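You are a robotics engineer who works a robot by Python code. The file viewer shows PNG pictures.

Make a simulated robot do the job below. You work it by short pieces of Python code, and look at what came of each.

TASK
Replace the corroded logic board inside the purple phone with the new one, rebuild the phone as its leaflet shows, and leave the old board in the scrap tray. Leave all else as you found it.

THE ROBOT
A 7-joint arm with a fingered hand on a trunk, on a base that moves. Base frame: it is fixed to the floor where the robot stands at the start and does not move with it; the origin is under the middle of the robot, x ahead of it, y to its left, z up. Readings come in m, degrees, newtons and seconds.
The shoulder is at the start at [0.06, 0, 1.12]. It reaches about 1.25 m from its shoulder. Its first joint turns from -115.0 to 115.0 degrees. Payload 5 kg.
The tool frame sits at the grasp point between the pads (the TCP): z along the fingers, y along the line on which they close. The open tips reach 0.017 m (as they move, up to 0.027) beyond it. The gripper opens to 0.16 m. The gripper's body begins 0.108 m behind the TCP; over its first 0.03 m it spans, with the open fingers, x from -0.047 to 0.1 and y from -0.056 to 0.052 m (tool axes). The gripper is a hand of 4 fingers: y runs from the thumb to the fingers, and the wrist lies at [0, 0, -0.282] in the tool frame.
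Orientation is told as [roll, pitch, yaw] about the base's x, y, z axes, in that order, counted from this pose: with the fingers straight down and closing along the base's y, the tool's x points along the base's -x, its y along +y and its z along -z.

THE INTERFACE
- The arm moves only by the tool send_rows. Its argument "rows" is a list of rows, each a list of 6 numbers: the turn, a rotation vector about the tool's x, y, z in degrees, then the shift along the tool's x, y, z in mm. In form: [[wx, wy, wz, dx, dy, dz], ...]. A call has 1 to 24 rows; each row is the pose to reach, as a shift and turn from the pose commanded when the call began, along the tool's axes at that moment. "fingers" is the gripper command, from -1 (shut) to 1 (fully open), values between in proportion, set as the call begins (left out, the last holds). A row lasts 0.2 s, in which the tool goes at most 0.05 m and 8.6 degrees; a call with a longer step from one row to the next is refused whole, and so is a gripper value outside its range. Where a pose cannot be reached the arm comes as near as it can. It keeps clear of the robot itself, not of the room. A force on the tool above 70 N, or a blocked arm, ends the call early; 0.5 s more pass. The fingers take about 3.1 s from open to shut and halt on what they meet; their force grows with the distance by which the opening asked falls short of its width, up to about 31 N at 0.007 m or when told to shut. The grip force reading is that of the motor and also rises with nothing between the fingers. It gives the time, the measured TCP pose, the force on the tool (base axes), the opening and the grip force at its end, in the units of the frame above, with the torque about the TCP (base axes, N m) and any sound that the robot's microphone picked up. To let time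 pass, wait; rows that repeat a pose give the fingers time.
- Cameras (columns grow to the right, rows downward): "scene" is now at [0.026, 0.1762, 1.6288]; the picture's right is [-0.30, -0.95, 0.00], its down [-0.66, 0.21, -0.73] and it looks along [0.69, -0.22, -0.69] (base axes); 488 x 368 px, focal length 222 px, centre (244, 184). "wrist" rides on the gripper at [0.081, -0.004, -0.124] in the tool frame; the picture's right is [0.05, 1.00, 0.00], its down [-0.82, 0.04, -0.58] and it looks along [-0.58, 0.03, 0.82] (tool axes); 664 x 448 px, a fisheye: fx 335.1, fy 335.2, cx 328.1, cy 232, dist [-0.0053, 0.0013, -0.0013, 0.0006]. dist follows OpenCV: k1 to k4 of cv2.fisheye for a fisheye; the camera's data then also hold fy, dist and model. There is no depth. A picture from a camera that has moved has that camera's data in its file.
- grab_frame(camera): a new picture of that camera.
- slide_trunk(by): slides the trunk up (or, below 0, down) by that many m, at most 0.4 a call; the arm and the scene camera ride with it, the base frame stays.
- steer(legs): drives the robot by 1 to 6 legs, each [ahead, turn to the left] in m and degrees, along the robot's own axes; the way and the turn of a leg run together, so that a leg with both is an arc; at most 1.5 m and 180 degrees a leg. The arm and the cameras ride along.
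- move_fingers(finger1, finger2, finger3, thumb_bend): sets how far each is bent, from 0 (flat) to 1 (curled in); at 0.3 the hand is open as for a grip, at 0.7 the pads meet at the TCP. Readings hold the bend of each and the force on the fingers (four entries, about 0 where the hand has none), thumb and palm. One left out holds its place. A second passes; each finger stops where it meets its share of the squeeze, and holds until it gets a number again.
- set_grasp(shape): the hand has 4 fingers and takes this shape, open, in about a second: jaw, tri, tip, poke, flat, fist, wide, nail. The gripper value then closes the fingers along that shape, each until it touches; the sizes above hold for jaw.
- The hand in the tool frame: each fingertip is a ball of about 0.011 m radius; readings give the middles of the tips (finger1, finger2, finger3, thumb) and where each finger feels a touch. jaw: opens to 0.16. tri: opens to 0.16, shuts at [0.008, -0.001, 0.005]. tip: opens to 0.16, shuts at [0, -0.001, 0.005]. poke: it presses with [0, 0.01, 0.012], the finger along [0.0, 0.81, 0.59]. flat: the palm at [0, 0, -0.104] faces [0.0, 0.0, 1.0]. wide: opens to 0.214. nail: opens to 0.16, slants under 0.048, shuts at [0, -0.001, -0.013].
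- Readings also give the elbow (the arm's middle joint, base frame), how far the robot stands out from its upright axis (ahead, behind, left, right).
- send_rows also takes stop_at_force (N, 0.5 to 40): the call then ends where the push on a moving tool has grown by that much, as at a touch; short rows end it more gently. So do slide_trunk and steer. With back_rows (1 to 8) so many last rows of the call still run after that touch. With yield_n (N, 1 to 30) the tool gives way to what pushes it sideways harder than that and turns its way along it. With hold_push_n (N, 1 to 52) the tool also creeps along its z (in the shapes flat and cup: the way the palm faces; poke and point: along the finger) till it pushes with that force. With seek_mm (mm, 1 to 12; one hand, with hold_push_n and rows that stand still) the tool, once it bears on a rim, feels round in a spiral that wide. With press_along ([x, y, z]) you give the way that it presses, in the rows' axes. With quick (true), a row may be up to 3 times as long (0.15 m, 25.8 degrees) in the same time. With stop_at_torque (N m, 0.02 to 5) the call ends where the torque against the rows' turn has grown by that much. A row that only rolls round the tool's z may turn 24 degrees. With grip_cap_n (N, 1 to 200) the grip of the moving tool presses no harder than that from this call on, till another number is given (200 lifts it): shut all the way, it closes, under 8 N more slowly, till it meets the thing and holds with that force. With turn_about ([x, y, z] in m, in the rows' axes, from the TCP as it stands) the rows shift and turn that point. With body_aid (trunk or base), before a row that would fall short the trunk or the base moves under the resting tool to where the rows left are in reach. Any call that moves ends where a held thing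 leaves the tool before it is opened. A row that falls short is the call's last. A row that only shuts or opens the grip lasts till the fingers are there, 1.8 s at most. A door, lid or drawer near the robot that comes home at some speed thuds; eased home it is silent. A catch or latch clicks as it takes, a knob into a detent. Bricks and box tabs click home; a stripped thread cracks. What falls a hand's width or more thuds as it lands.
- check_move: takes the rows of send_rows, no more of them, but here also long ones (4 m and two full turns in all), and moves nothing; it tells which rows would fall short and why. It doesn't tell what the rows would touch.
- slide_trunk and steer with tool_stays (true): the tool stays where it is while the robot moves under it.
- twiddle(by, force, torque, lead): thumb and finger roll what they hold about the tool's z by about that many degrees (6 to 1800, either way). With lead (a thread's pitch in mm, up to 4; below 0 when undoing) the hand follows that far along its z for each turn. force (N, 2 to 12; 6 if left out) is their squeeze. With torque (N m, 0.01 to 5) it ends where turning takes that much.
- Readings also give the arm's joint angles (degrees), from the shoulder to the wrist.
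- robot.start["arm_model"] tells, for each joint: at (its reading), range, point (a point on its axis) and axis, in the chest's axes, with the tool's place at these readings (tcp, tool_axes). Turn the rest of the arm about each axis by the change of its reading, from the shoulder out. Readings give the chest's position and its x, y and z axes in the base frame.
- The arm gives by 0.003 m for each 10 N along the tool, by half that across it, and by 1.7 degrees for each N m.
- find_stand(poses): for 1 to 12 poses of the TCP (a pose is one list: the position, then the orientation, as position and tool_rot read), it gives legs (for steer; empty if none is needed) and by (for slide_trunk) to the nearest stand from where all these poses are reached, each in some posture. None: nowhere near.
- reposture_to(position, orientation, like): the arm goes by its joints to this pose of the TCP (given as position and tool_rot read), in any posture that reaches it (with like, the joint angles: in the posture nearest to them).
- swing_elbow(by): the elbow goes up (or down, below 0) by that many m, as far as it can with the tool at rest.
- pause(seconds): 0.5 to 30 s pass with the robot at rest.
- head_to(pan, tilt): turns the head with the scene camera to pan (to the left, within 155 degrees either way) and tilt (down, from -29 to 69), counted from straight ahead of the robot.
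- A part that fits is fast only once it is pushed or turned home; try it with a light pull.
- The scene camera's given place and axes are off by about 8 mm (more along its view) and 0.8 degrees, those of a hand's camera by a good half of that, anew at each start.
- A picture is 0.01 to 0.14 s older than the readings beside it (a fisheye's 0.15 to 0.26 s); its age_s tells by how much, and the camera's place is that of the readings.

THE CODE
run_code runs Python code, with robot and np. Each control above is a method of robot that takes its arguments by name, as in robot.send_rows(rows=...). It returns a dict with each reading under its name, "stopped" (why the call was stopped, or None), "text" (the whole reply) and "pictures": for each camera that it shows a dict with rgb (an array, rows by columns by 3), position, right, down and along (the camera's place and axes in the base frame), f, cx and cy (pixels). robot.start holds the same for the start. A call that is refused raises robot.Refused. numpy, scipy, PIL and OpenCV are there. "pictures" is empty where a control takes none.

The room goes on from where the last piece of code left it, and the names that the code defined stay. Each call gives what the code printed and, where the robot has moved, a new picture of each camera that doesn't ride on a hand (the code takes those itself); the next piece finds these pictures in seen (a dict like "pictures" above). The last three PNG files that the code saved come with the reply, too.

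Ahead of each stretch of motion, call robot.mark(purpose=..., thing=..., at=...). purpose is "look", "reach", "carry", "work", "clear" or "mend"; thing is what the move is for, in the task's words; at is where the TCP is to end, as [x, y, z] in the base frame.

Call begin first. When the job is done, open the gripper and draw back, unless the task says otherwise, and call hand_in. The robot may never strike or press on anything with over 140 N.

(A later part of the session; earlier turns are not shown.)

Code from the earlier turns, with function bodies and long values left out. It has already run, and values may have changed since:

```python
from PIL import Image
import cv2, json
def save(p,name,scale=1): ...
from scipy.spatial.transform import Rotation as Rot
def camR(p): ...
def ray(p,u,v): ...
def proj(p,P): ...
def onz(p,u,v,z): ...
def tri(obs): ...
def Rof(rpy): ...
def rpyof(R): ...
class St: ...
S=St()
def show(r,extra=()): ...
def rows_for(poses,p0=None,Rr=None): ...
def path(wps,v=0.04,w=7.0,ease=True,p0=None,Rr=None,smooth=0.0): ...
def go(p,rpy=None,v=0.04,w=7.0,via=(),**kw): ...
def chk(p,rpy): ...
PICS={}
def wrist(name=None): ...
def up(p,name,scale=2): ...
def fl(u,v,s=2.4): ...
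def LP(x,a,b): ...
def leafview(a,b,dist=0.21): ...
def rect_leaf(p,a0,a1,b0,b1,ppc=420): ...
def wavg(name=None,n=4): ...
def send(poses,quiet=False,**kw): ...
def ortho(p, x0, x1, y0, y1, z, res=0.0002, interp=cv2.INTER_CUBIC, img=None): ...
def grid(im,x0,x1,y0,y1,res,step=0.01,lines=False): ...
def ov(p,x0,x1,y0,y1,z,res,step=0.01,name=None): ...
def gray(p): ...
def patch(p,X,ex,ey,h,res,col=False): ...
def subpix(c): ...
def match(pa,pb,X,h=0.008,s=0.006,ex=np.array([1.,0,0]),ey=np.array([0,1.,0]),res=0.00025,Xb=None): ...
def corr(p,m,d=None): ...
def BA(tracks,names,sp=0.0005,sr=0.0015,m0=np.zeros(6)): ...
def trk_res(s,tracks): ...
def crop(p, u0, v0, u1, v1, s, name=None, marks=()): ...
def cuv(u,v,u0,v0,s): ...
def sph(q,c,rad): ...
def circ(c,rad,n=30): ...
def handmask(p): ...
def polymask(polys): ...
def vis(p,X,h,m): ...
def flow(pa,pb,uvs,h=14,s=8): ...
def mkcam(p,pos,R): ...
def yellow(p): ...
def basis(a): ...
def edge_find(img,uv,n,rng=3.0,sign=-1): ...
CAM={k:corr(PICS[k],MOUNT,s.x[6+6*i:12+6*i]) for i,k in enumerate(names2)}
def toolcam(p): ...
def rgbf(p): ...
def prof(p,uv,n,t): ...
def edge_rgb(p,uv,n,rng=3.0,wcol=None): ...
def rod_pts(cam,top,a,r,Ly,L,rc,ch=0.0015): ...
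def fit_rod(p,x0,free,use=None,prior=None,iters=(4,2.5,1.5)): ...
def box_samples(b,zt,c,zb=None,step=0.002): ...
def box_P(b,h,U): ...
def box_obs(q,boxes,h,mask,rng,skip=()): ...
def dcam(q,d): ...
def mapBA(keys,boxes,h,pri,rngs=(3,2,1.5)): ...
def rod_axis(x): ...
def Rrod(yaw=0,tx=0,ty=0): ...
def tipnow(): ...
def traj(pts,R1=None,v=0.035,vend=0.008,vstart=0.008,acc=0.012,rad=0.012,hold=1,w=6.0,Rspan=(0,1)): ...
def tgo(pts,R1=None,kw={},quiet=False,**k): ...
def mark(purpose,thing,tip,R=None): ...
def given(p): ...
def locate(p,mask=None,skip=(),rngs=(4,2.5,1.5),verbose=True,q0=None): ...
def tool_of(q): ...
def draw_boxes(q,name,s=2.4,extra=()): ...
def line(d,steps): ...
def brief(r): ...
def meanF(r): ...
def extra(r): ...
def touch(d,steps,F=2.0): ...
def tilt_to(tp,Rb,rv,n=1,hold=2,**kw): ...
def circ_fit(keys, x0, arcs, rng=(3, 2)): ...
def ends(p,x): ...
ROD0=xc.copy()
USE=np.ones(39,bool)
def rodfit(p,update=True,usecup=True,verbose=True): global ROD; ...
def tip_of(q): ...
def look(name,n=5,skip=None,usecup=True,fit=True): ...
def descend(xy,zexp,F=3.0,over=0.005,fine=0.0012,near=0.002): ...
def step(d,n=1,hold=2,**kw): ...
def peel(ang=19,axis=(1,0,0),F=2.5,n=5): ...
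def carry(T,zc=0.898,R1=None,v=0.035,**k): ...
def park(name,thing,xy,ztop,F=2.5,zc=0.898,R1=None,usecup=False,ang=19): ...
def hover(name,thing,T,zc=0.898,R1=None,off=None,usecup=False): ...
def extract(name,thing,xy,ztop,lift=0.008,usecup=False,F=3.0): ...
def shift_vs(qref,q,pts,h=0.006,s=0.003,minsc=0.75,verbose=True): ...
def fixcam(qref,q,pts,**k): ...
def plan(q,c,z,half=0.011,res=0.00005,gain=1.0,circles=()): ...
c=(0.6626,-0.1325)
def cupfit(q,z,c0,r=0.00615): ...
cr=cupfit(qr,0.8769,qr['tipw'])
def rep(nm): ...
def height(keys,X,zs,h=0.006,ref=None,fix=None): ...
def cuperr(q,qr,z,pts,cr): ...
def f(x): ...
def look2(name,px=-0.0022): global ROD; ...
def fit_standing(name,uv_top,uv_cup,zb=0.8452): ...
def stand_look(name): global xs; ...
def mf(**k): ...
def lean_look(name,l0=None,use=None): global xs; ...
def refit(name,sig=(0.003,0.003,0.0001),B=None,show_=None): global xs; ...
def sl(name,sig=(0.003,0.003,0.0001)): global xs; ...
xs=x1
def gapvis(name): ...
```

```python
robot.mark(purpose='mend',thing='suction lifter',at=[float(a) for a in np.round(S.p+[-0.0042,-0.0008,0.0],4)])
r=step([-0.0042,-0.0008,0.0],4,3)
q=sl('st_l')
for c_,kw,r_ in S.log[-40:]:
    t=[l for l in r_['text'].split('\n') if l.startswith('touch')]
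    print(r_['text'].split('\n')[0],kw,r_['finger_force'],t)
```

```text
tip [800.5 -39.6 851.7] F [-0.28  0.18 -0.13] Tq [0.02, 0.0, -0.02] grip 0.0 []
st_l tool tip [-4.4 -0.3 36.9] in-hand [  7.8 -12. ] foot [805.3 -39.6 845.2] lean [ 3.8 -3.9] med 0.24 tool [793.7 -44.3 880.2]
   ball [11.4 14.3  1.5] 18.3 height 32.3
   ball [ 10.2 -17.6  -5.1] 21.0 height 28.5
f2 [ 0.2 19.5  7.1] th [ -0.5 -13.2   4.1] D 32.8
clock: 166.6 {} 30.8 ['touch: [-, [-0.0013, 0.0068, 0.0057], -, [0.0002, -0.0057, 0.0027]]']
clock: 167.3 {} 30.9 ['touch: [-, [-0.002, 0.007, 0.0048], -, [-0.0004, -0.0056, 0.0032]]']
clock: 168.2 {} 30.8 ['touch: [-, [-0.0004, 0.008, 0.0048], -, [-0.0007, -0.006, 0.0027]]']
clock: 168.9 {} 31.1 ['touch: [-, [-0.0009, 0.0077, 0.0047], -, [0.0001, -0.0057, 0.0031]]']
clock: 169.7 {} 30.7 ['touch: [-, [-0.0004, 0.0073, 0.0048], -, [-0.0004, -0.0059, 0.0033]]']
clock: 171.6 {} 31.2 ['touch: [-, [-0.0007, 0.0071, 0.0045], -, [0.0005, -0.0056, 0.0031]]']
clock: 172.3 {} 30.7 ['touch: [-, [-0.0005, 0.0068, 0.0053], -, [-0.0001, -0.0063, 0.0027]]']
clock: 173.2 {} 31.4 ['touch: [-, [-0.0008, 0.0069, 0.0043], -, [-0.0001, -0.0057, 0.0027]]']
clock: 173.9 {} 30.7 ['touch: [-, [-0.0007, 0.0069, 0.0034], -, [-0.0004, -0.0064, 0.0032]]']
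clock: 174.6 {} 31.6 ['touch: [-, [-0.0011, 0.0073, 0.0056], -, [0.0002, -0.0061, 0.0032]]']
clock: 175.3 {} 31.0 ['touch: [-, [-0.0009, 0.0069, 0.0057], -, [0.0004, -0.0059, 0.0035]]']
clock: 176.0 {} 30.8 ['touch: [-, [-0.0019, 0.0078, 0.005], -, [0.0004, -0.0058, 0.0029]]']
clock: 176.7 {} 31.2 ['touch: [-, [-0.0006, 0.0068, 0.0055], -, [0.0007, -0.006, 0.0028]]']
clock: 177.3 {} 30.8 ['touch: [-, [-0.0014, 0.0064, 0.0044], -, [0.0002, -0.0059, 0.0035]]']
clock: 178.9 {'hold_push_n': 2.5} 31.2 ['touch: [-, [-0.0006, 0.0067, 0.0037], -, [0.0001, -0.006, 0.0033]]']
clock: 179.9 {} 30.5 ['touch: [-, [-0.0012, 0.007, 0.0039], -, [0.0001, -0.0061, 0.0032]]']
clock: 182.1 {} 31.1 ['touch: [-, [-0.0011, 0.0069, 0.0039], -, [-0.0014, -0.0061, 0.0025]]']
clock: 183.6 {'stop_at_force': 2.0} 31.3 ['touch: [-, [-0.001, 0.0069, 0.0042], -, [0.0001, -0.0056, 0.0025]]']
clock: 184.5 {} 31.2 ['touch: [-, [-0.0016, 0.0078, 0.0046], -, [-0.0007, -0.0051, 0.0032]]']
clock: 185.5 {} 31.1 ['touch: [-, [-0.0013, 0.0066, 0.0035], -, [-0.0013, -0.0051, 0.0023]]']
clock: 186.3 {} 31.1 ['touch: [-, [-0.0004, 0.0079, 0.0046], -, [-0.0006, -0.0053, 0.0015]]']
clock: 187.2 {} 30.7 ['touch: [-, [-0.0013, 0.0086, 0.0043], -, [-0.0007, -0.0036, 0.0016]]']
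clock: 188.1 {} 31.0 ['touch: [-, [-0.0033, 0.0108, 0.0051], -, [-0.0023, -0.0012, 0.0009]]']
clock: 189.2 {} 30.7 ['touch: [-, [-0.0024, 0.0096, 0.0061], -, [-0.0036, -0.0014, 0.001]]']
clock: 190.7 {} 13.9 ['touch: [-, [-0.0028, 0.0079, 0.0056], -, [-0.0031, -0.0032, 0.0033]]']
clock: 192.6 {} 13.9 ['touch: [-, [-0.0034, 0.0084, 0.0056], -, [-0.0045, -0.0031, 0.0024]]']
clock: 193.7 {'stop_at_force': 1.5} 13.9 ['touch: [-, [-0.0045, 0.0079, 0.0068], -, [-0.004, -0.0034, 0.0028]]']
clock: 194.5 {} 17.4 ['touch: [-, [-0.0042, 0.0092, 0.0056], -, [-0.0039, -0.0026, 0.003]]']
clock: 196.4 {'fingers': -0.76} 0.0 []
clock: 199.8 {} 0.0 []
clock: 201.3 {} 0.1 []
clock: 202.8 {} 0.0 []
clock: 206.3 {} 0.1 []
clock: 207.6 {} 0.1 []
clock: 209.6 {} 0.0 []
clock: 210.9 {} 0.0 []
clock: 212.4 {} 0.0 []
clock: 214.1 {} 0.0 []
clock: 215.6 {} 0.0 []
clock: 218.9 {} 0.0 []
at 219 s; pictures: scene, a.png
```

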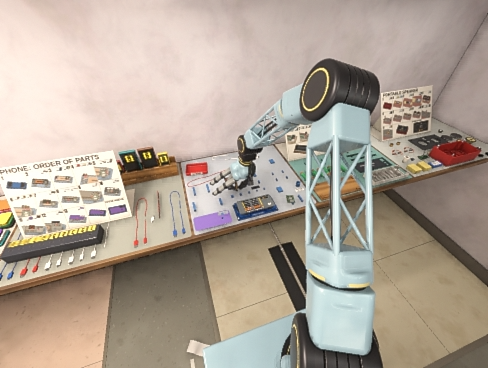

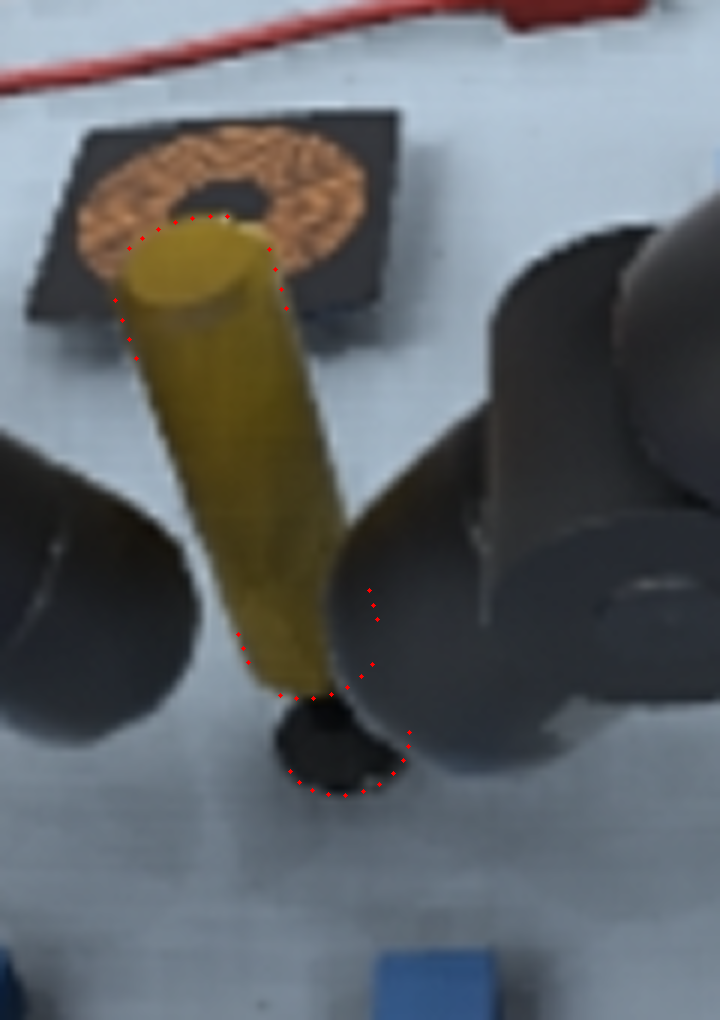

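```python
q=sl('st_m')
pt,Rt=tool_of(q); a=rod_axis(xs); foot=pt+Rt@(xs[:3]+a*xs[7]); aw=Rt@a; BASE=foot.copy()
Pw=foot-aw*0.030; R1=Rof([0.8,-11.4,-0.9]); off=pt-S.p
p1=Pw-R1@np.array([0.0015,0.0013,0.005])-off
print('move',(p1-S.p)*1000)
a1=crop(PICS['st_l'],280,130,400,300,4); a2=crop(PICS['st_m'],280,130,400,300,4); print('pic diff',np.abs(a1.astype(int)-a2).mean())
Image.fromarray(np.hstack([a1,a2])).save('b.png')
```

```text
st_m tool tip [-4.4 -0.2 36.9] in-hand [  7.7 -11.8] foot [805.3 -39.5 845.2] lean [ 3.9 -3.7] med 0.24 tool [793.6 -44.4 880.2]
   ball [11.3 14.4  1.5] 18.4 height 32.2
   ball [ 10.2 -17.6  -5. ] 21.0 height 28.6
f2 [ 0.2 19.5  7.1] th [ -0.5 -13.2   4.1] D 32.8
move [10.1343  5.3882  0.0856]
pic diff 4.2992003676470585
at 219 s; pictures: a.png, b.png
```

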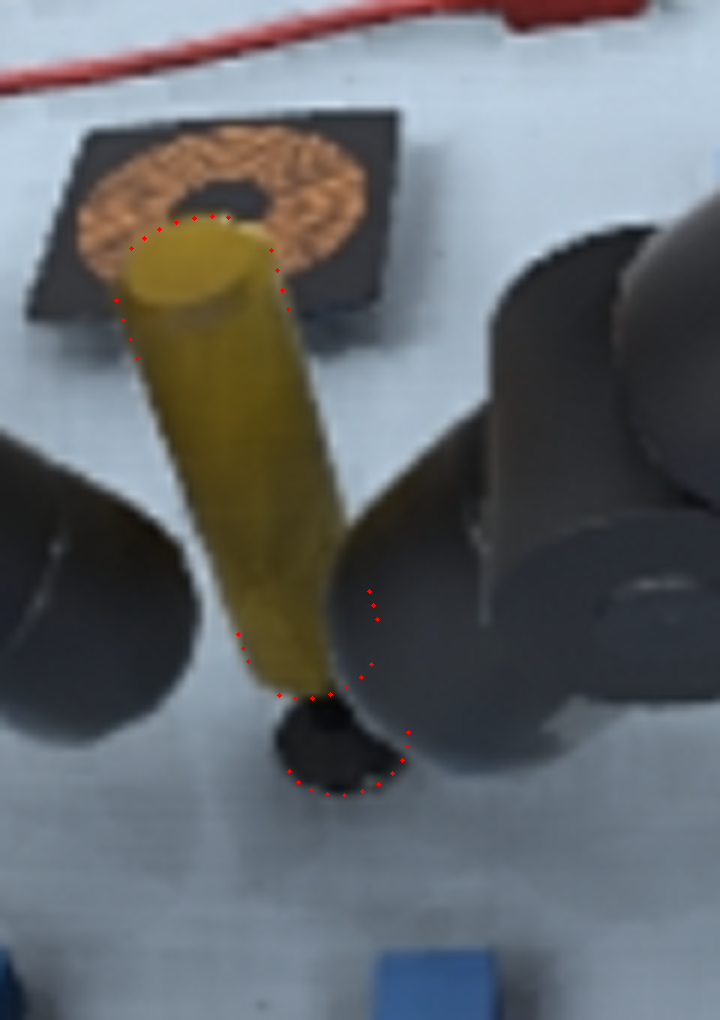

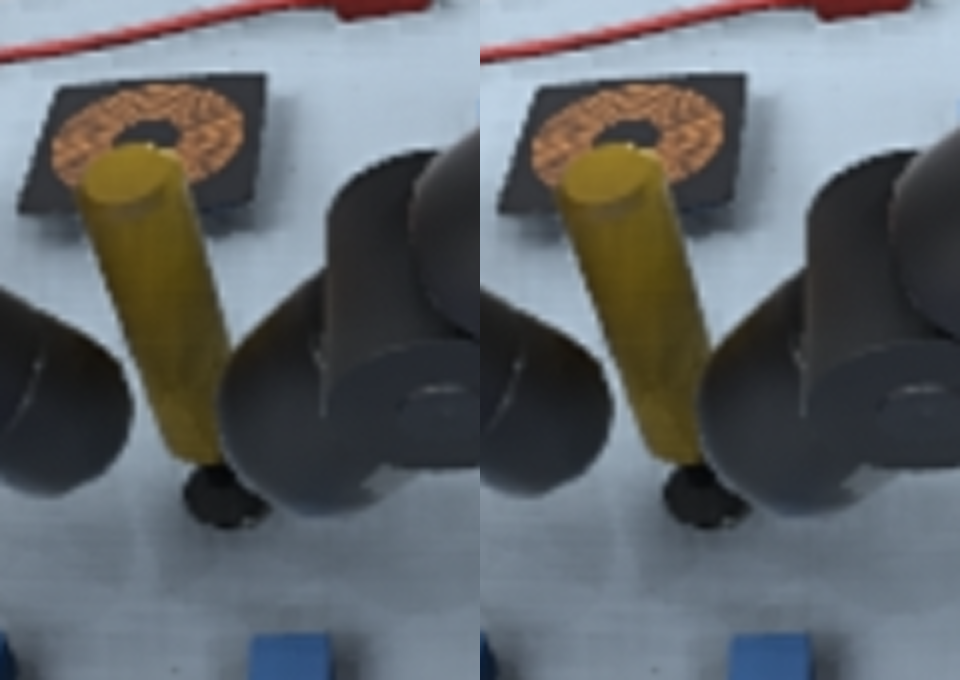

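```python
robot.mark(purpose='mend',thing='suction lifter',at=[float(a) for a in np.round(p1,4)])
p0=S.p.copy(); Ra=S.R.copy(); dR=Rot.from_matrix(Ra.T@R1).as_rotvec(); d=p1-p0
fx=[0,0,0,0.1,0.3,0.55,0.8,1,1,1,1]; fy=[0,0.3,0.65,0.9,1,1,1,1,1,1,1]; fr=[0,0.1,0.25,0.45,0.65,0.8,0.92,1,1,1,1]
r=send([(p0+d*[a_,b_,a_],Ra@Rot.from_rotvec(dR*c_).as_matrix()) for a_,b_,c_ in zip(fx,fy,fr)],fingers=-0.74,quiet=True); brief(r)
p=wavg('st_n',5); q=CAM['st_n']=locate(p,skip=S.skip,verbose=False); pt,Rt=tool_of(q)
a=Rt.T@aw; xs=ROD0.copy(); xs[:3]=Rt.T@(BASE-pt)-a*0.062; xs[3:5]=a[:2]/a[2]
u=np.ones(39,bool)
xs=refit('st_n',show_='a.png')
```

```text
stopped None pos [0.8071, -0.0371, 0.8772] F [-0.1, 0.3, -0.1] Tq [0.02, -0.01, 0.0] w 0.0202 ['mean force: [0.24, 0.35, 0.41]']
st_n tool tip [ 5.1 -0.6 34.9] in-hand [ 6.9 -4.4] foot [805.6 -39.2 845.3] lean [ 4.4 -3.1] med 0.27 tool [803.7 -39.3 880.5]
   ball [ 1.2 20.5  1.4] 20.6 height 29.3
   ball [  1.6 -24.   -2. ] 24.1 height 29.4
at 222 s; pictures: scene, a.png
```

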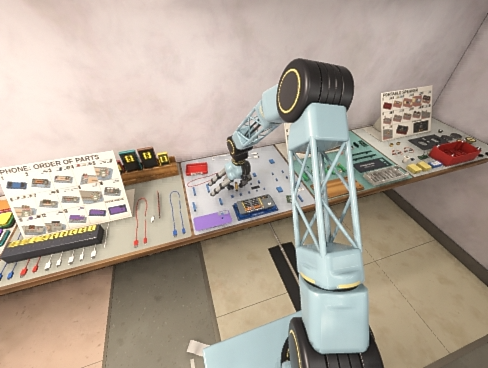

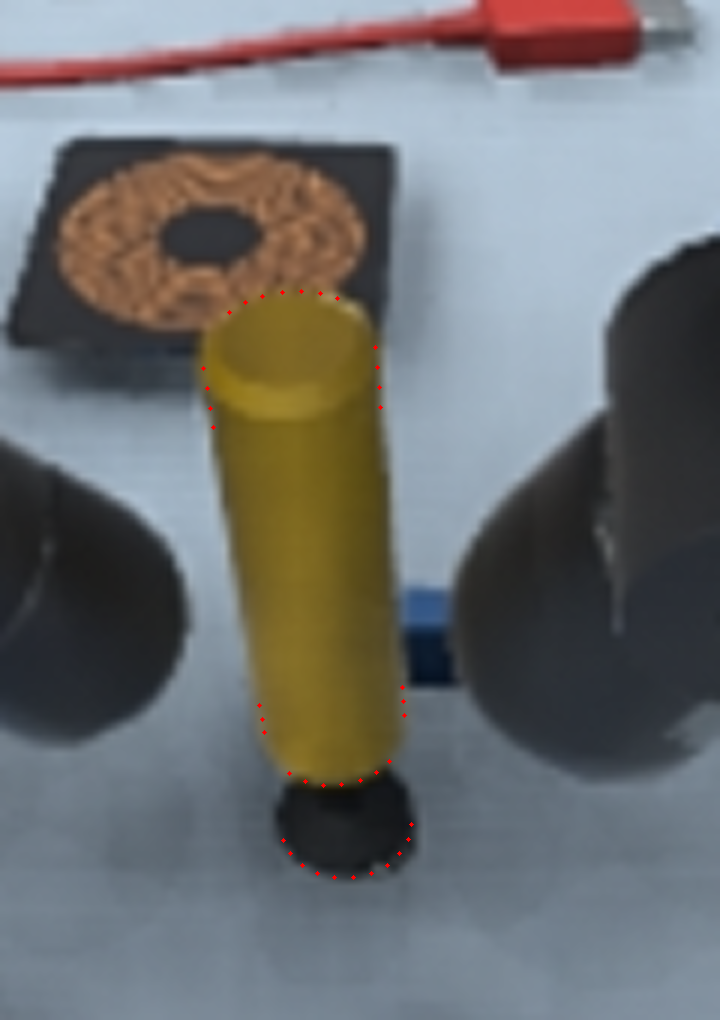

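```python
robot.mark(purpose='mend',thing='suction lifter',at=[float(a) for a in np.round(S.p,4)])
r=send([(S.p+[0.0003,0,0],S.R)]*5,fingers=-1,quiet=True); brief(r); print(r['fingertips'],r['finger_force'],extra(r))
ROD=xs.copy(); p=wavg('rg1',5); ROD,_,_=fit_rod(p,ROD,(0,1,2,3,4),use=USE,prior=lambda y:np.array([(y[2]-xs[2])/0.001]),iters=(7,4,2.5))
q=look('rg1',usecup=True); tc=toolcam(PICS['rg1']); crop(tc,280,130,400,300,6,'a.png',[rod_pts(tc,ROD[:3],rod_axis(ROD),*ROD[5:9])[0]])
```

```text
stopped None pos [0.8071, -0.037, 0.8772] F [0.0, 0.2, -0.6] Tq [0.0, -0.01, 0.0] w 0.0092 ['mean force: [0.17, 0.19, 0.22]', 'touch: [-, [-0.0001, 0.0058, 0.0056], -, [-0.0008, -0.0062, 0.0042]]']
[[0.0299, 0.0951, 0.0041], [0.0001, 0.0128, 0.0055], [-0.0301, 0.0973, 0.0032], [-0.0004, -0.0156, 0.003]] 30.6 []
rod tip [ 8.02 -1.15 27.34] pitch 7.11 roll -4.93 med 0.29 pinch x 5.25
loc n 212 med 0.213 d [-1.61 -2.37  1.19] [ 0.06 -0.33  0.33]
rg1 tip [801.25 -39.87 852.15] lean [ 4.24 -3.68] off [-2.12 -0.17  2.29] ['touch: [-, [-0.0001, 0.0058, 0.0056], -, [-0.0008, -0.0062, 0.0042]]']
at 224 s; pictures: scene, a.png
```

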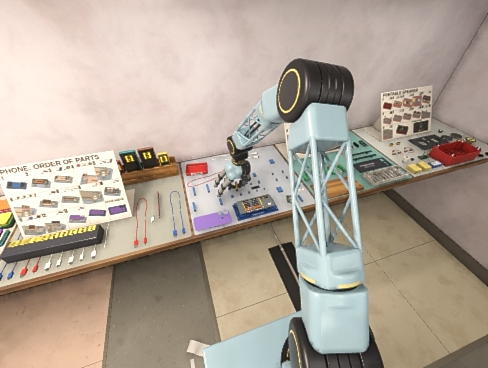

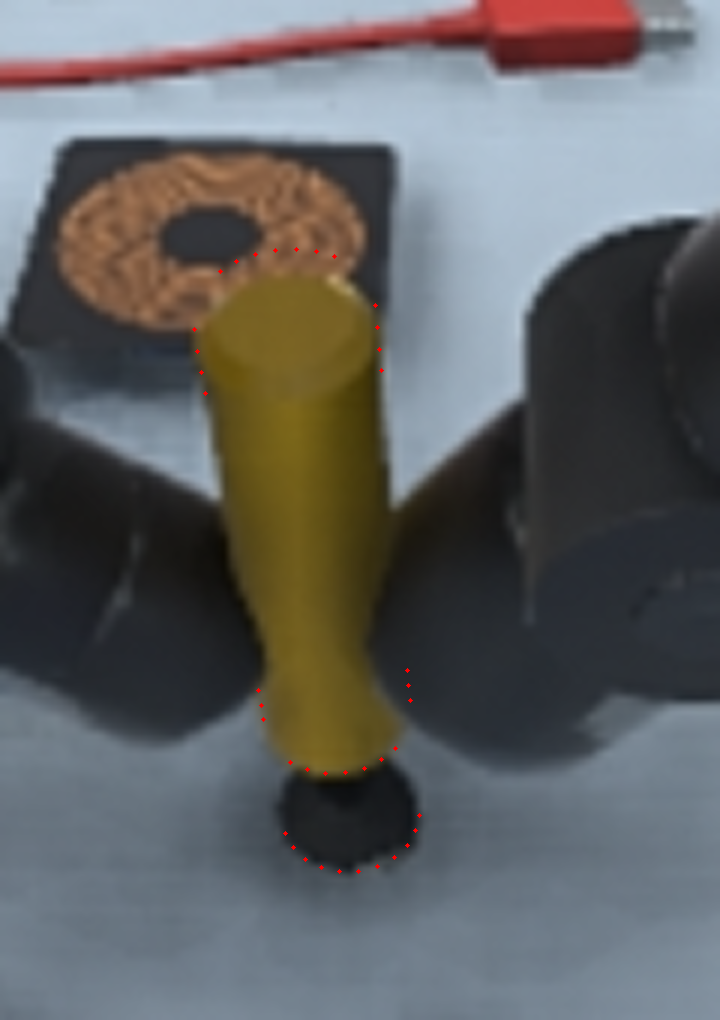

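```python
p=PICS['rg1']; x0=xs.copy(); x0[2]-=0.0014; x0[0]+=0.0001
ROD,ff,pts=fit_rod(p,x0,(0,1,2,3,4),use=USE,prior=lambda y:np.array([(y[0]+y[3]*(0.005-y[2])-0.0014)/0.0002]),iters=(2,1.5,1.2))
a=rod_axis(ROD); S.ax=a; S.tip=ROD[:3]+a*ROD[7]; print(ROD,S.tip*1000,np.round(ff,2))
q=CAM['rg1']; t,aw=tip_of(q); S.off=t-tipnow(); print(t*1000,S.off*1000)
tc=toolcam(p); crop(tc,280,130,400,300,6,'a.png',[pts])
```

```text
[-0.0022  0.0041 -0.0279  0.1133 -0.0783  0.0061  0.0468  0.062   0.0061] [ 4.804  -0.7192 33.5925] [-0.49  0.02 -0.37  0.04  0.36 -0.13 -0.02 -0.42 -0.22 -0.03  0.17   nan   nan   nan   nan   nan   nan   nan   nan   nan   nan   nan -0.16  0.05
 -0.03 -0.1   0.23  0.15 -0.67 -1.11   nan  0.2   0.25  0.09 -0.38  0.02 -0.09 -0.32 -0.26]
[805.6405 -39.3592 846.6717] [-2.124  -0.1041  2.2878]
at 224 s; pictures: a.png
```

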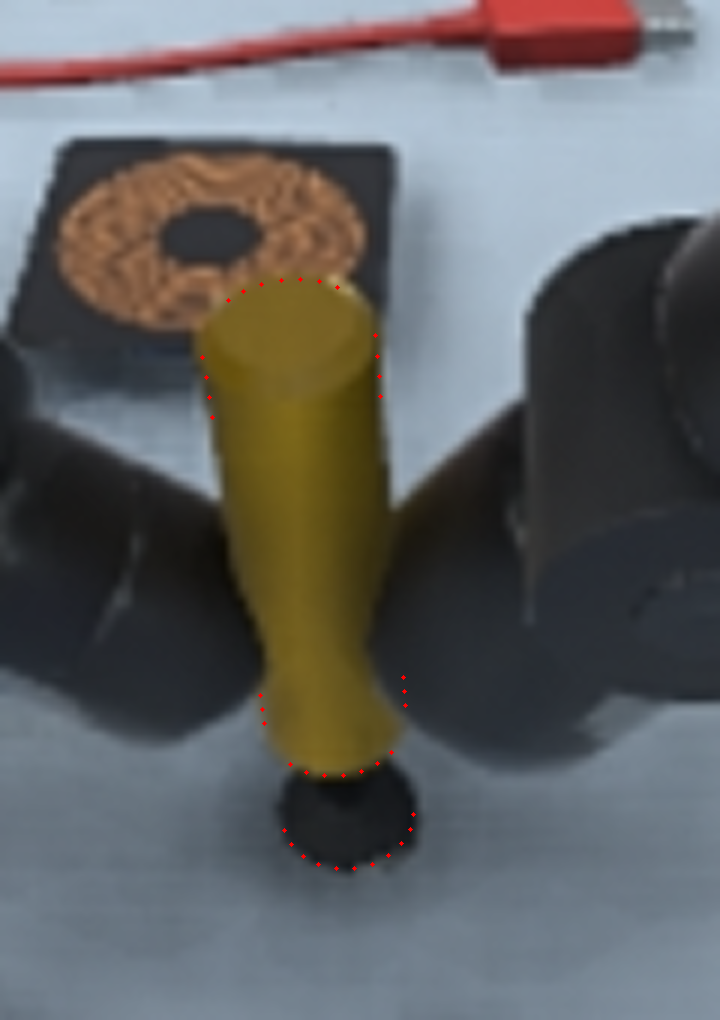

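```python
print(cr,c,list(PICS.keys()))
for c_,kw,r_ in S.log[-112:-22]:
    R_=Rof(r_['tool_rot']); 
    print(r_['text'].split('\n')[0][7:],kw,np.round(np.array(r_['position'])*1000,1),r_['tool_rot'],np.round(meanF(r_),1),r_['ft_torque'],r_['finger_force'],[e for e in extra(r_) if 'heard' in e])
```

```text
2] [0.0, 0.02, 0.02] 20.6 []
66.4 {'hold_push_n': 2.5} [ 805.5 -150.7  882.5] [23.2, 0.2, -0.1] [-0.1 -0.6  0.3] [-0.02, 0.0, 0.02] 14.1 []
67.4 {} [ 805.8 -151.6  891.1] [23.2, 0.1, -0.1] [-0.3  0.6 -0.7] [-0.04, 0.0, 0.02] 14.6 []
69.5 {} [674.7 -86.3 918.1] [5.3, 0.3, -0.1] [ 0.1 -0.5 -0.3] [-0.03, -0.01, 0.02] 14.2 []
71.2 {'stop_at_force': 3.0} [673.6 -87.  911.2] [5.3, 0.4, -0.1] [0.8 0.9 0.6] [-0.03, -0.01, -0.03] 19.2 []
73.5 {'fingers': -0.76} [670.7 -87.4 910.7] [5.3, 0.4, -0.1] [-0.3  0.  -0.3] [0.02, 0.0, 0.02] 0.1 []
75.2 {'fingers': -1} [670.7 -87.4 910.7] [5.3, 0.4, -0.1] [-0.1  0.  -0.3] [-0.03, 0.0, 0.0] 30.8 ['heard: pop']
76.7 {} [670.7 -87.7 918.9] [5.3, 0.4, -0.1] [-0.2 -0.2 -0.7] [0.01, -0.02, -0.03] 30.9 []
79.4 {} [891.8 -22.1 894.4] [4.7, 0.6, -0.2] [-0.7  0.1 -1.2] [0.0, -0.02, 0.02] 30.9 []
81.2 {'stop_at_force': 2.0} [892.5 -22.4 885.9] [4.7, 0.5, -0.2] [0.1 0.  0.7] [0.02, 0.01, 0.02] 31.0 []
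82.8 {'hold_push_n': 2.5} [892.7 -32.7 885.5] [23.8, 0.3, 0.1] [-0.7 -0.9  3.1] [-0.04, -0.01, 0.01] 31.3 []
83.6 {} [892.2 -32.7 893.9] [23.9, 0.4, 0.0] [ 0.2  0.1 -0.3] [0.01, -0.01, 0.02] 31.1 []
86.2 {} [ 667.2 -132.3  918.6] [5.4, 0.0, 0.1] [0.5 0.5 0. ] [0.0, -0.02, 0.0] 31.2 []
88.4 {'stop_at_force': 3.0} [ 665.9 -131.4  910.3] [5.4, 0.1, 0.1] [ 0.3 -0.1  0.9] [0.01, 0.01, -0.02] 31.1 []
89.8 {} [ 664.9 -130.1  917.5] [5.4, 0.0, 0.2] [-0.4 -0.2 -0.4] [-0.01, 0.0, 0.03] 31.3 ['heard: pop']
91.9 {} [801.1 -91.4 887.1] [5.4, -0.1, -0.3] [-0.1 -0.5 -1.2] [0.01, 0.02, 0.0] 31.3 []
94.0 {'stop_at_force': 2.0} [800.5 -91.6 877.9] [5.3, -0.1, -0.3] [-0.1 -0.2 -0.1] [0.0, 0.0, -0.01] 31.1 []
95.5 {'hold_push_n': 4.5} [ 800.3 -104.1  877.5] [24.5, -0.3, -0.4] [ 0.5 -0.9  6.7] [0.02, 0.03, -0.01] 30.6 []
96.5 {} [ 800.3 -101.6  883.6] [24.5, -0.2, -0.4] [-0.4 -0.5 -0.6] [-0.03, -0.03, -0.01] 30.6 []
97.6 {} [ 800.2 -103.1  878.6] [24.5, -0.3, -0.4] [0.1 0.4 3.6] [0.04, 0.0, 0.0] 31.1 []
98.3 {} [ 801.1 -103.4  876.9] [24.6, -0.3, -0.3] [ 0.1 -0.1  8.9] [0.07, 0.0, -0.01] 30.8 []
99.0 {} [ 800.9 -103.7  877.4] [24.6, -0.3, -0.3] [-0.3  0.5 11.6] [0.09, 0.04, 0.0] 31.0 []
100.3 {} [ 800.  -103.2  883.1] [24.5, -0.1, -0.4] [-0.3  0.2  0.2] [-0.04, -0.01, -0.01] 31.3 []
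102.0 {} [800.4 -92.2 880.1] [5.7, -0.5, -0.4] [-0.5  0.9  0. ] [0.02, 0.0, 0.0] 30.9 []
103.3 {'stop_at_force': 2.0} [799.5 -91.3 878.7] [5.6, -0.5, -0.3] [-0.1 -0.1  1.1] [0.01, -0.01, 0.0] 31.1 []
104.3 {} [799.7 -91.3 878.6] [5.6, -0.6, -0.3] [-0.3  0.   4.5] [-0.02, -0.01, 0.01] 31.4 []
105.2 {} [800.3 -90.3 878.1] [5.5, -0.6, -0.3] [-0.2 -1.8  5.7] [-0.09, 0.02, -0.01] 30.9 []
106.1 {} [800.5 -87.9 878.3] [5.5, -0.6, -0.3] [-0.3 -1.1  4.4] [-0.05, 0.0, -0.01] 30.9 []
107.0 {} [800.2 -85.1 878.1] [5.5, -0.6, -0.3] [-0.  -1.2  4.9] [-0.04, -0.01, 0.0] 31.0 []
107.5 {} [800.5 -85.1 878.2] [5.5, -0.5, -0.3] [-0.4 -0.6  3. ] [-0.03, 0.01, -0.02] 30.6 []
133.7 {} [800.9 -83.9 882.8] [5.6, -0.5, -0.3] [ 0.2  0.  -0.4] [-0.02, 0.03, -0.02] 14.4 []
136.4 {} [ 665.4 -127.9  913.7] [1.8, -0.5, -0.3] [ 0.1 -0.3 -0.4] [0.01, -0.01, 0.03] 20.3 []
137.5 {} [ 664.8 -130.7  912.8] [1.8, -0.5, -0.3] [ 0.2  0.1 -0.4] [-0.01, 0.02, 0.0] 19.9 []
138.6 {} [ 664.9 -131.4  911.2] [1.8, -0.5, -0.3] [0.2 0.7 1.2] [0.0, 0.02, 0.01] 20.2 []
139.5 {} [ 665.2 -131.4  910.7] [1.8, -0.5, -0.3] [-0.4  0.8  4.1] [0.03, -0.02, 0.02] 31.2 []
140.2 {} [ 665.4 -130.1  909.9] [1.8, -0.6, -0.3] [0.5 0.5 7.4] [0.0, 0.01, 0.03] 31.0 []
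140.9 {} [ 665.7 -130.2  909.5] [1.8, -0.6, -0.3] [-0.3  0.   9.2] [0.01, 0.02, 0.01] 31.4 []
142.2 {} [ 664.8 -132.3  912.1] [1.8, -0.5, -0.3] [ 0.5  0.3 -0.4] [0.0, -0.01, 0.01] 30.3 []
142.7 {} [ 664.5 -130.8  911.4] [1.8, -0.5, -0.3] [ 0.  -0.8 -0.2] [0.02, -0.01, -0.02] 31.1 []
143.6 {} [ 665.8 -130.   909.9] [1.8, -0.5, -0.3] [ 0. -0.  1.] [-0.03, -0.02, -0.01] 30.5 []
144.3 {} [ 665.7 -130.5  909.6] [1.8, -0.6, -0.3] [0.3 0.9 4.6] [0.03, 0.02, 0.01] 31.4 []
145.0 {} [ 666.  -130.3  909.4] [1.8, -0.6, -0.3] [-0.   0.1  8. ] [0.03, 0.0, 0.0] 30.7 []
145.7 {} [ 665.3 -130.8  909.1] [1.8, -0.6, -0.3] [-0.3  0.3 12.4] [0.02, 0.0, -0.01] 30.9 []
146.4 {} [ 665.6 -130.7  908.9] [1.7, -0.9, -0.3] [-0.8  0.5 15.3] [0.0, 0.02, -0.02] 30.8 []
147.1 {} [ 665.5 -130.6  909.4] [1.6, -0.9, -0.3] [-0.5  0.  19.1] [-0.05, 0.0, 0.01] 31.0 []
148.4 {} [ 663.6 -129.6  910.5] [1.7, -0.5, -0.3] [0.  0.  0.1] [-0.02, 0.02, 0.02] 31.2 []
149.1 {} [ 664.5 -131.   912.2] [1.7, -0.5, -0.3] [ 0.1  0.5 -0.1] [-0.03, 0.01, -0.03] 31.2 []
149.8 {} [ 663.6 -129.6  913.1] [1.7, -0.5, -0.3] [ 0.1  0.1 -0.2] [0.0, -0.02, 0.0] 30.7 []
150.9 {} [ 664.6 -130.6  910.2] [1.7, -0.6, -0.3] [-0.4  0.   4.9] [0.0, 0.0, 0.01] 30.7 []
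151.6 {} [ 664.8 -130.2  910.3] [1.6, -0.5, -0.3] [-0.6 -0.5  5.2] [-0.03, 0.0, -0.05] 30.9 []
152.3 {} [ 665.7 -128.1  909.7] [1.6, -0.6, -0.3] [-0.2 -0.9  4.7] [-0.04, 0.0, 0.0] 31.3 []
153.0 {} [ 664.2 -128.7  908.3] [1.5, -0.7, -0.3] [-0.2 -2.3  5.1] [-0.1, -0.03, 0.0] 30.9 []
153.7 {} [ 665.2 -126.8  909.3] [1.5, -0.7, -0.3] [ 0.5 -3.4  4.8] [-0.12, -0.04, -0.03] 31.3 []
154.4 {} [ 664.4 -125.9  909.6] [1.5, -0.7, -0.3] [ 0.  -3.   5.8] [-0.16, 0.01, 0.01] 30.8 []
155.7 {} [ 665.7 -129.9  910.2] [1.9, -0.8, -0.2] [-0.1  1.3  5.4] [0.07, 0.03, -0.02] 31.3 []
156.9 {} [ 663.4 -133.5  909.6] [6.7, -0.6, -0.1] [0.2 0.5 5. ] [0.0, -0.01, 0.01] 31.1 []
157.7 {} [ 664.7 -133.7  909.1] [6.7, -0.7, -0.1] [-0.5 -0.3 14.9] [0.04, 0.03, -0.01] 30.9 []
158.6 {} [ 666.6 -133.3  908.3] [6.7, -0.7, -0.3] [-1.  -0.4 21.4] [0.01, 0.0, 0.01] 31.1 ['heard: pop']
159.9 {} [ 665.9 -132.5  909.8] [6.7, -0.4, -0.2] [-0.2 -0.8  0.2] [-0.02, 0.03, -0.01] 31.8 ['heard: snap']
160.6 {} [ 665.  -132.3  911.5] [6.7, -0.4, -0.2] [ 0.  -0.6 -0.9] [0.01, 0.0, -0.02] 31.4 []
161.3 {} [ 665.  -132.3  911.4] [6.7, -0.4, -0.2] [ 0.3 -0.5 -0.2] [-0.02, -0.02, -0.02] 31.1 []
162.9 {} [678.5 -94.  910.9] [6.0, -1.1, -0.2] [-0.1  0.  -0.3] [0.0, 0.01, 0.04] 30.8 []
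164.7 {'stop_at_force': 1.5} [677.1 -94.8 907.4] [6.0, -1.1, -0.2] [-0.1  0.2  0.1] [0.01, 0.04, 0.01] 31.5 []
165.9 {} [676.3 -99.2 907.1] [6.1, -1.3, -0.2] [-0.4  3.4  0.6] [0.16, 0.01, -0.01] 30.8 []
166.6 {} [676.5 -99.2 906.7] [6.0, -1.3, -0.2] [-0.6  3.2  4.2] [0.14, 0.01, 0.0] 30.8 []
167.3 {} [676.3 -99.2 906.6] [6.0, -1.3, -0.2] [-0.1  2.8  8. ] [0.15, -0.04, 0.01] 30.9 []
168.2 {} [675.8 -99.4 907.5] [6.2, -1.2, -0.2] [ 0.1  3.5 -0.9] [0.11, 0.03, -0.03] 30.8 []
168.9 {} [675.9 -99.3 907.1] [6.2, -1.2, -0.2] [ 0.3  3.1 -1.2] [0.13, 0.0, 0.0] 31.1 []
169.7 {} [ 677.6 -100.8  909.9] [6.1, -1.2, -0.2] [ 0.1  0.7 -0.6] [0.01, 0.0, -0.02] 30.7 []
171.6 {} [ 665.1 -130.8  912.6] [5.5, -1.1, -0.2] [ 0.1  0.  -0.4] [0.0, 0.0, -0.02] 31.2 []
172.3 {} [ 665.8 -133.6  912.5] [5.5, -1.1, -0.2] [-0.2  0.3 -0.4] [0.01, 0.01, 0.03] 30.7 []
173.2 {} [ 665.3 -131.9  908.8] [5.5, -1.2, -0.2] [-0.1  0.2  4. ] [-0.01, 0.04, 0.01] 31.4 []
173.9 {} [ 666.5 -132.   909.6] [5.4, -1.1, -0.2] [-1.  -0.3  3.1] [0.01, 0.06, 0.0] 30.7 []
174.6 {} [ 667.5 -132.3  908.7] [5.5, -0.9, -0.2] [-1.5  0.4  2.8] [0.03, 0.08, -0.02] 31.6 []
175.3 {} [ 669.3 -132.8  908.8] [5.5, -0.9, -0.2] [-2.6 -0.5  3.2] [0.0, 0.1, 0.02] 31.0 []
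176.0 {} [ 669.6 -131.5  910. ] [5.5, -0.8, -0.2] [-3.8  0.   3. ] [0.0, 0.11, 0.0] 30.8 []
176.7 {} [ 671.3 -132.1  909.9] [5.5, -0.8, -0.2] [-3.6 -0.7  3.1] [-0.02, 0.17, 0.04] 31.2 []
177.3 {} [ 668.6 -132.8  910.8] [5.5, -0.9, -0.2] [-2.  -0.3  3.3] [-0.05, 0.05, -0.04] 30.8 []
178.9 {'hold_push_n': 2.5} [ 681.3 -132.9  907.9] [5.4, 20.6, -0.3] [0.6 0.  4.8] [0.04, 0.04, 0.02] 31.2 []
179.9 {} [ 683.2 -132.7  913.8] [5.4, 20.6, -0.3] [-0.   0.1 -0.1] [-0.02, 0.0, 0.01] 30.5 []
182.1 {} [801.1 -48.6 881.6] [22.2, -1.9, -1.0] [ 0.   0.4 -0.6] [-0.01, 0.0, 0.0] 31.1 []
183.6 {'stop_at_force': 2.0} [800.3 -48.7 877.2] [22.3, -1.9, -1.1] [-1.  -0.1  1.1] [0.01, 0.0, 0.03] 31.3 []
184.5 {} [800.6 -49.9 877.2] [22.4, -2.2, -1.1] [-0.   0.8  9. ] [0.07, -0.02, -0.01] 31.2 []
185.5 {} [801.5 -50.3 874.3] [22.6, -2.3, -1.1] [-0.4  0.5 18.2] [0.14, 0.0, -0.01] 31.1 []
at 224 s; pictures: none, as the robot has not moved
```

```python
print(cr,c,list(PICS.keys()))
ks=[k for k in PICS if k.startswith(('sens','s_','sh','rs','ring'))]
def cupcrop(k,s=8,h=22):
    p=PICS[k]; tc=toolcam(p); tip=p.get('tip',S.tip); uv=proj(tc,tip); u0=int(663-uv[0]); v0=int(447-uv[1])
    im=crop(p,u0-h,v0-h,u0+h,v0+h,s); im=np.clip(im*1.8,0,255).astype(np.uint8); cv2.putText(im,k,(5,20),cv2.FONT_HERSHEY_SIMPLEX,0.7,(255,0,0),2); return im
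allk=list(PICS.keys()); i0=allk.index('sens_h2'); ks=allk[i0:i0+20]
ims=[cupcrop(k,6) for k in ks]; Image.fromarray(np.vstack([np.hstack(ims[i:i+5]) for i in range(0,20,5)])).save('a.png')
ks=allk[i0+20:i0+40]; ims=[cupcrop(k,6) for k in ks]; ims+=[ims[0]*0]*(20-len(ims)); Image.fromarray(np.vstack([np.hstack(ims[i:i+5]) for i in range(0,20,5)])).save('b.png')
```

```text
[ 0.663 -0.131] (0.6626, -0.1325) ['leaf1', 'scene0', 'scene1', 'w0', 'leaf2', 'leaf3', 'm1', 'm2', 'm3', 'l1', 'l2', 'l3', 'l4', 'l5', 'l6', 'l7', 'c1', 'c2', 'c3', 'c4', 'c5', 'c6', 't2', 't4', 't6', 'c7', 't9', 't12', 't15', 't18', 'c8', 'd1', 'lens_c', 'lens_o', 'lens_h', 'lens_p', 'lens_r', 'lens_r1', 'coil_h', 'coil_c0', 'g1', 'coil_c', 'coil_o', 'coil_p', 'coil_r', 'sens_h', 'sens_h2', 'sens_c', 'sens_o', 'sens_p', 'sens_r', 'x1', 'x2', 'x3', 'x4', 'x5', 'x6', 'x7', 'x8', 's1', 's2', 's3', 's4', 's5', 's6', 's7', 's8', 'y0', 'y1', 'y2', 'y3', 'y4', 'y5', 'z0', 'z1', 'z2', 'z3', 'h1', 'h2', 'h3', 'h4', 'k0', 'k1', 'k2', 'k3', 'k4', 'k5', 'k6', 'k7', 'k8', 'p0', 'p1', 'p2', 'p3', 'u0', 'u1', 'u2', 'u3', 'u4', 'u5', 'now', 'st_a', 'st_b', 'st_b2', 'st_c', 'st_d', 'st_e', 'st_f', 'st_g', 'st_h', 'st_i', 'st_j', 'st_k', 'st_l', 'st_m', 'st_n', 'rg1']
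at 224 s; pictures: a.png, b.png
```

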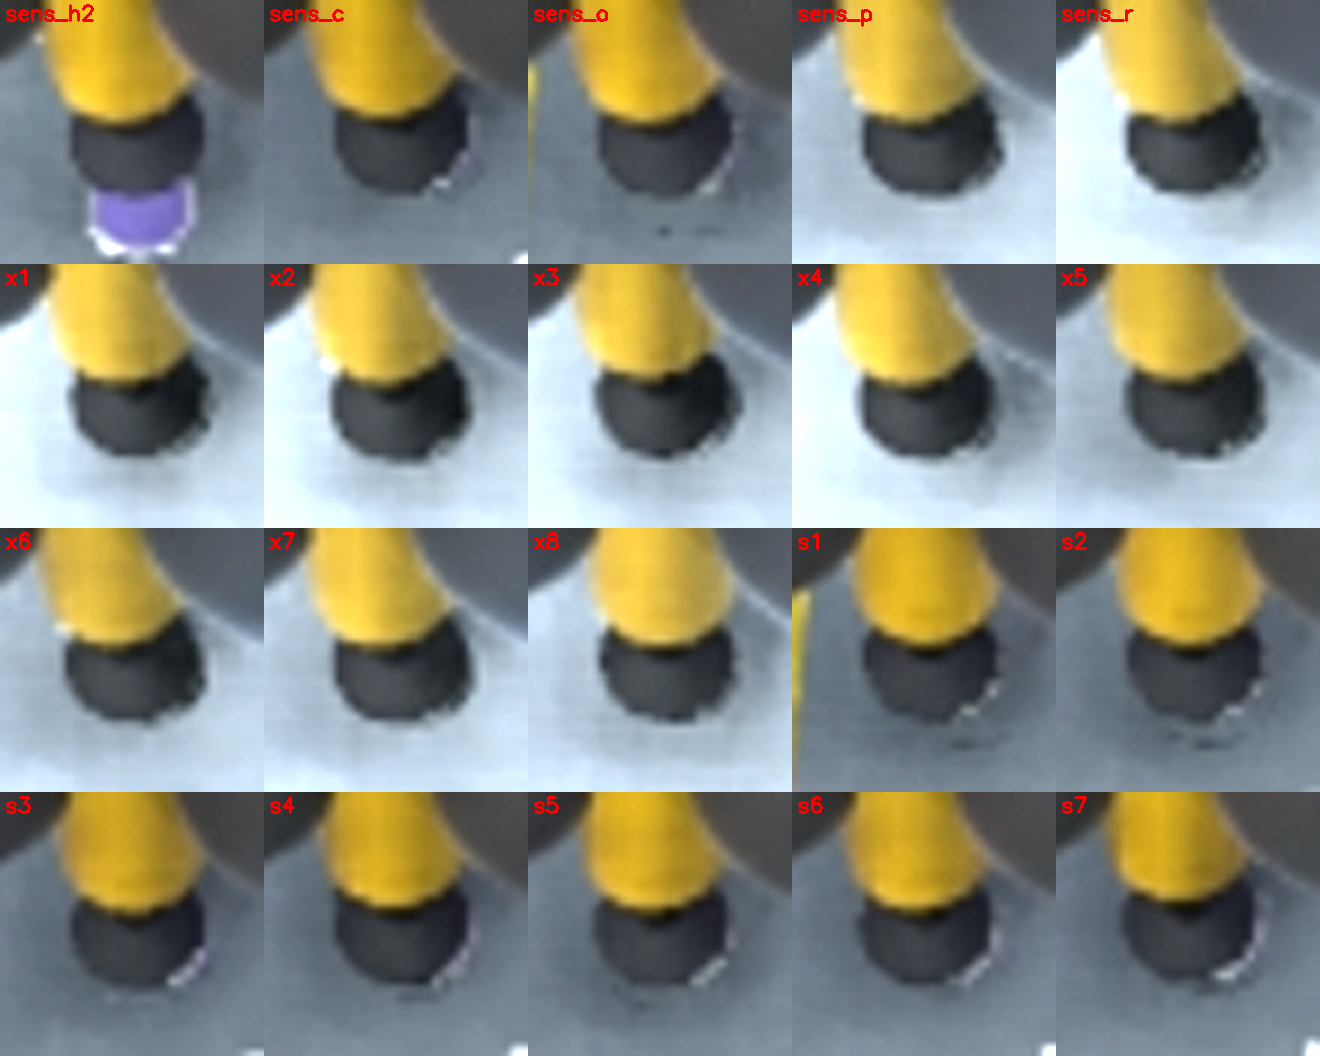

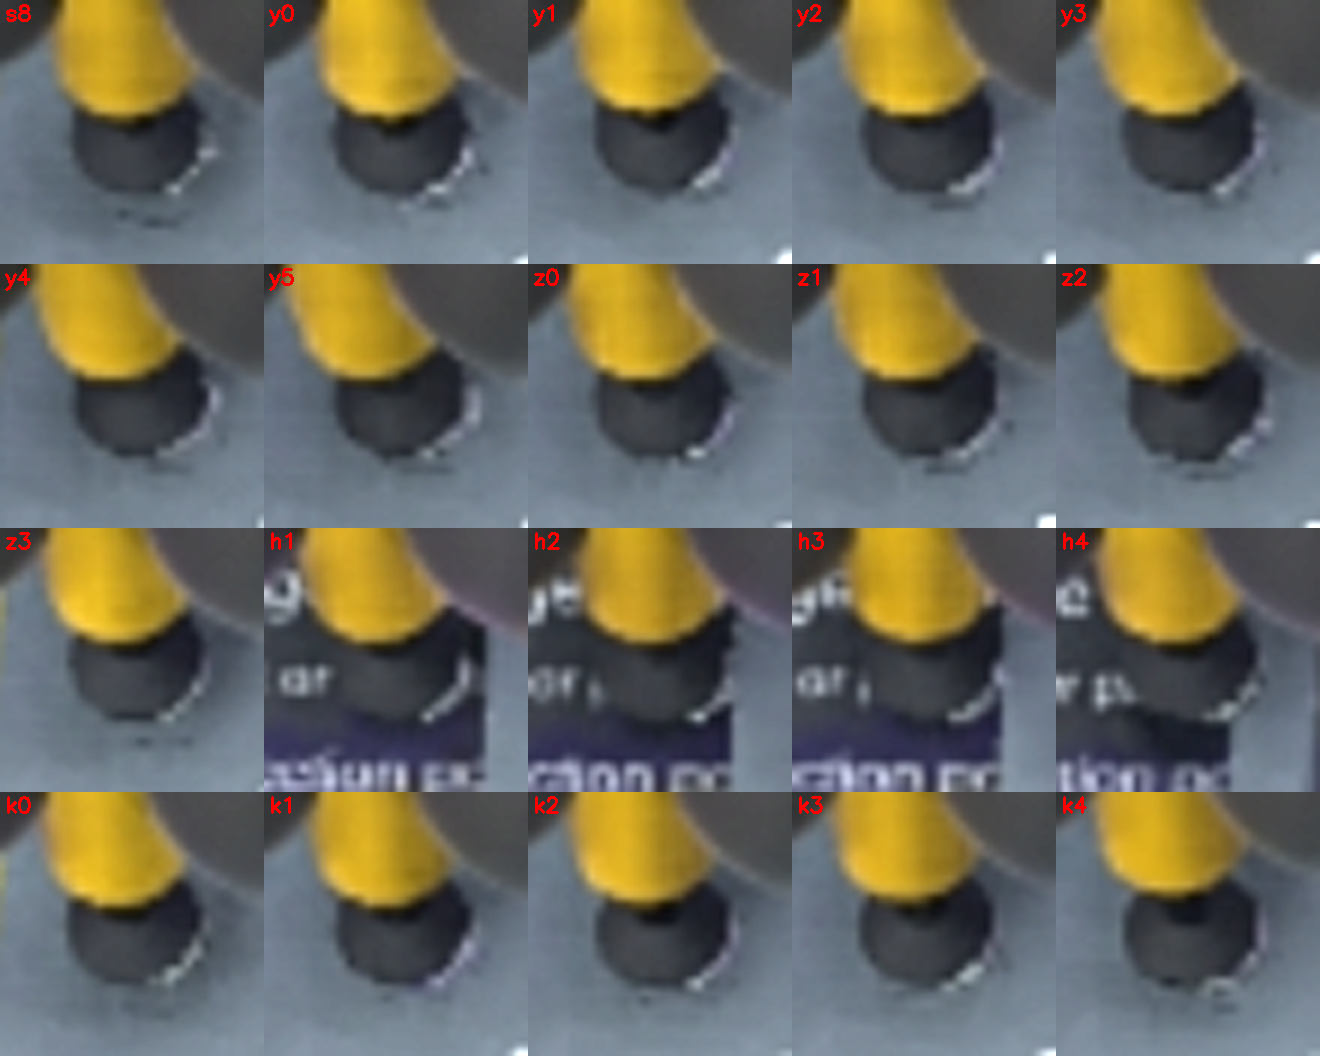

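```python
ks=['k5','k6','k7','k8','p0','p1','p2','p3','u0','u1','u2','u3','u4','u5','rg1']
ks=['p2','p3','u0','u1','u2','u3','u4','u5','st_n','rg1']
def cupcrop(k,s=8,h=22,g=1.6):
    p=PICS[k]; tc=toolcam(p); tip=p.get('tip',S.tip) if k not in('rg1','st_n') else S.tip; uv=proj(tc,tip); u0=int(663-uv[0]); v0=int(447-uv[1])
    im=crop(p,u0-h,v0-h,u0+h,v0+h,s); im=np.clip(im*g,0,255).astype(np.uint8); cv2.putText(im,k,(5,20),cv2.FONT_HERSHEY_SIMPLEX,0.7,(255,0,0),2); return im
ims=[cupcrop(k,9,18) for k in ks]; Image.fromarray(np.vstack([np.hstack(ims[i:i+5]) for i in range(0,10,5)])).save('a.png')
for k in ks[:-2]:
    q=CAM.get(k); 
    if q is not None and 'tipw' in q: print(k,np.round(q['tipw']*1000,1),np.round(np.degrees(q['axw'][:2]),1))
for c_,kw,r_ in S.log[-25:-12]:
    print(r_['text'].split('\n')[0][7:],kw,np.round(np.array(r_['position'])*1000,1),r_['tool_rot'],np.round(meanF(r_),1),r_['ft_torque'],r_['finger_force'],[e for e in extra(r_) if 'heard' in e])
```

```text
u0 [797.7 -37.3 850.3] [-0.3 -1.7]
u1 [797.3 -37.2 848.8] [-2.5 -3.1]
183.6 {'stop_at_force': 2.0} [800.3 -48.7 877.2] [22.3, -1.9, -1.1] [-1.  -0.1  1.1] [0.01, 0.0, 0.03] 31.3 []
184.5 {} [800.6 -49.9 877.2] [22.4, -2.2, -1.1] [-0.   0.8  9. ] [0.07, -0.02, -0.01] 31.2 []
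185.5 {} [801.5 -50.3 874.3] [22.6, -2.3, -1.1] [-0.4  0.5 18.2] [0.14, 0.0, -0.01] 31.1 []
186.3 {} [801.3 -50.9 874. ] [22.6, -2.3, -1.1] [-1.1 -0.8 23.1] [0.18, 0.03, -0.01] 31.1 []
187.2 {} [801.7 -50.  873. ] [22.7, -2.4, -1.1] [-1.1 -2.2 27.8] [0.23, 0.01, -0.01] 30.7 []
188.1 {} [801.4 -49.2 866.7] [22.7, -2.4, -1.1] [-1.3  0.2 21.2] [0.14, -0.04, 0.01] 31.0 []
189.2 {} [802.8 -49.8 869.2] [22.4, -2.2, -1.1] [-0.6  1.   7.6] [0.04, -0.02, 0.01] 30.7 []
190.7 {} [800.  -49.5 875.1] [22.3, -2.0, -0.9] [-0.4  0.  -0.4] [-0.02, -0.02, 0.01] 13.9 []
192.6 {} [796.3 -38.4 874.8] [4.7, -7.3, -0.5] [-0.4  0.  -0.3] [-0.01, -0.02, -0.03] 13.9 []
193.7 {'stop_at_force': 1.5} [797.6 -37.9 871.9] [4.7, -7.3, -0.5] [-0.6  0.2  0.1] [0.0, -0.01, -0.02] 13.9 []
194.5 {} [797.3 -39.6 869.3] [8.1, -11.4, -1.3] [ 0.2 -0.3  2.1] [-0.01, -0.05, 0.01] 17.4 []
196.4 {'fingers': -0.76} [795.3 -39.3 868.7] [8.1, -11.3, -1.2] [-0.1  0.   0.6] [0.03, 0.0, -0.02] 0.0 []
199.8 {} [795.7 -42.8 870.3] [8.1, -11.3, -1.2] [-0.2  0.3 -0.3] [-0.03, 0.01, -0.02] 0.0 []
at 224 s; pictures: a.png
```

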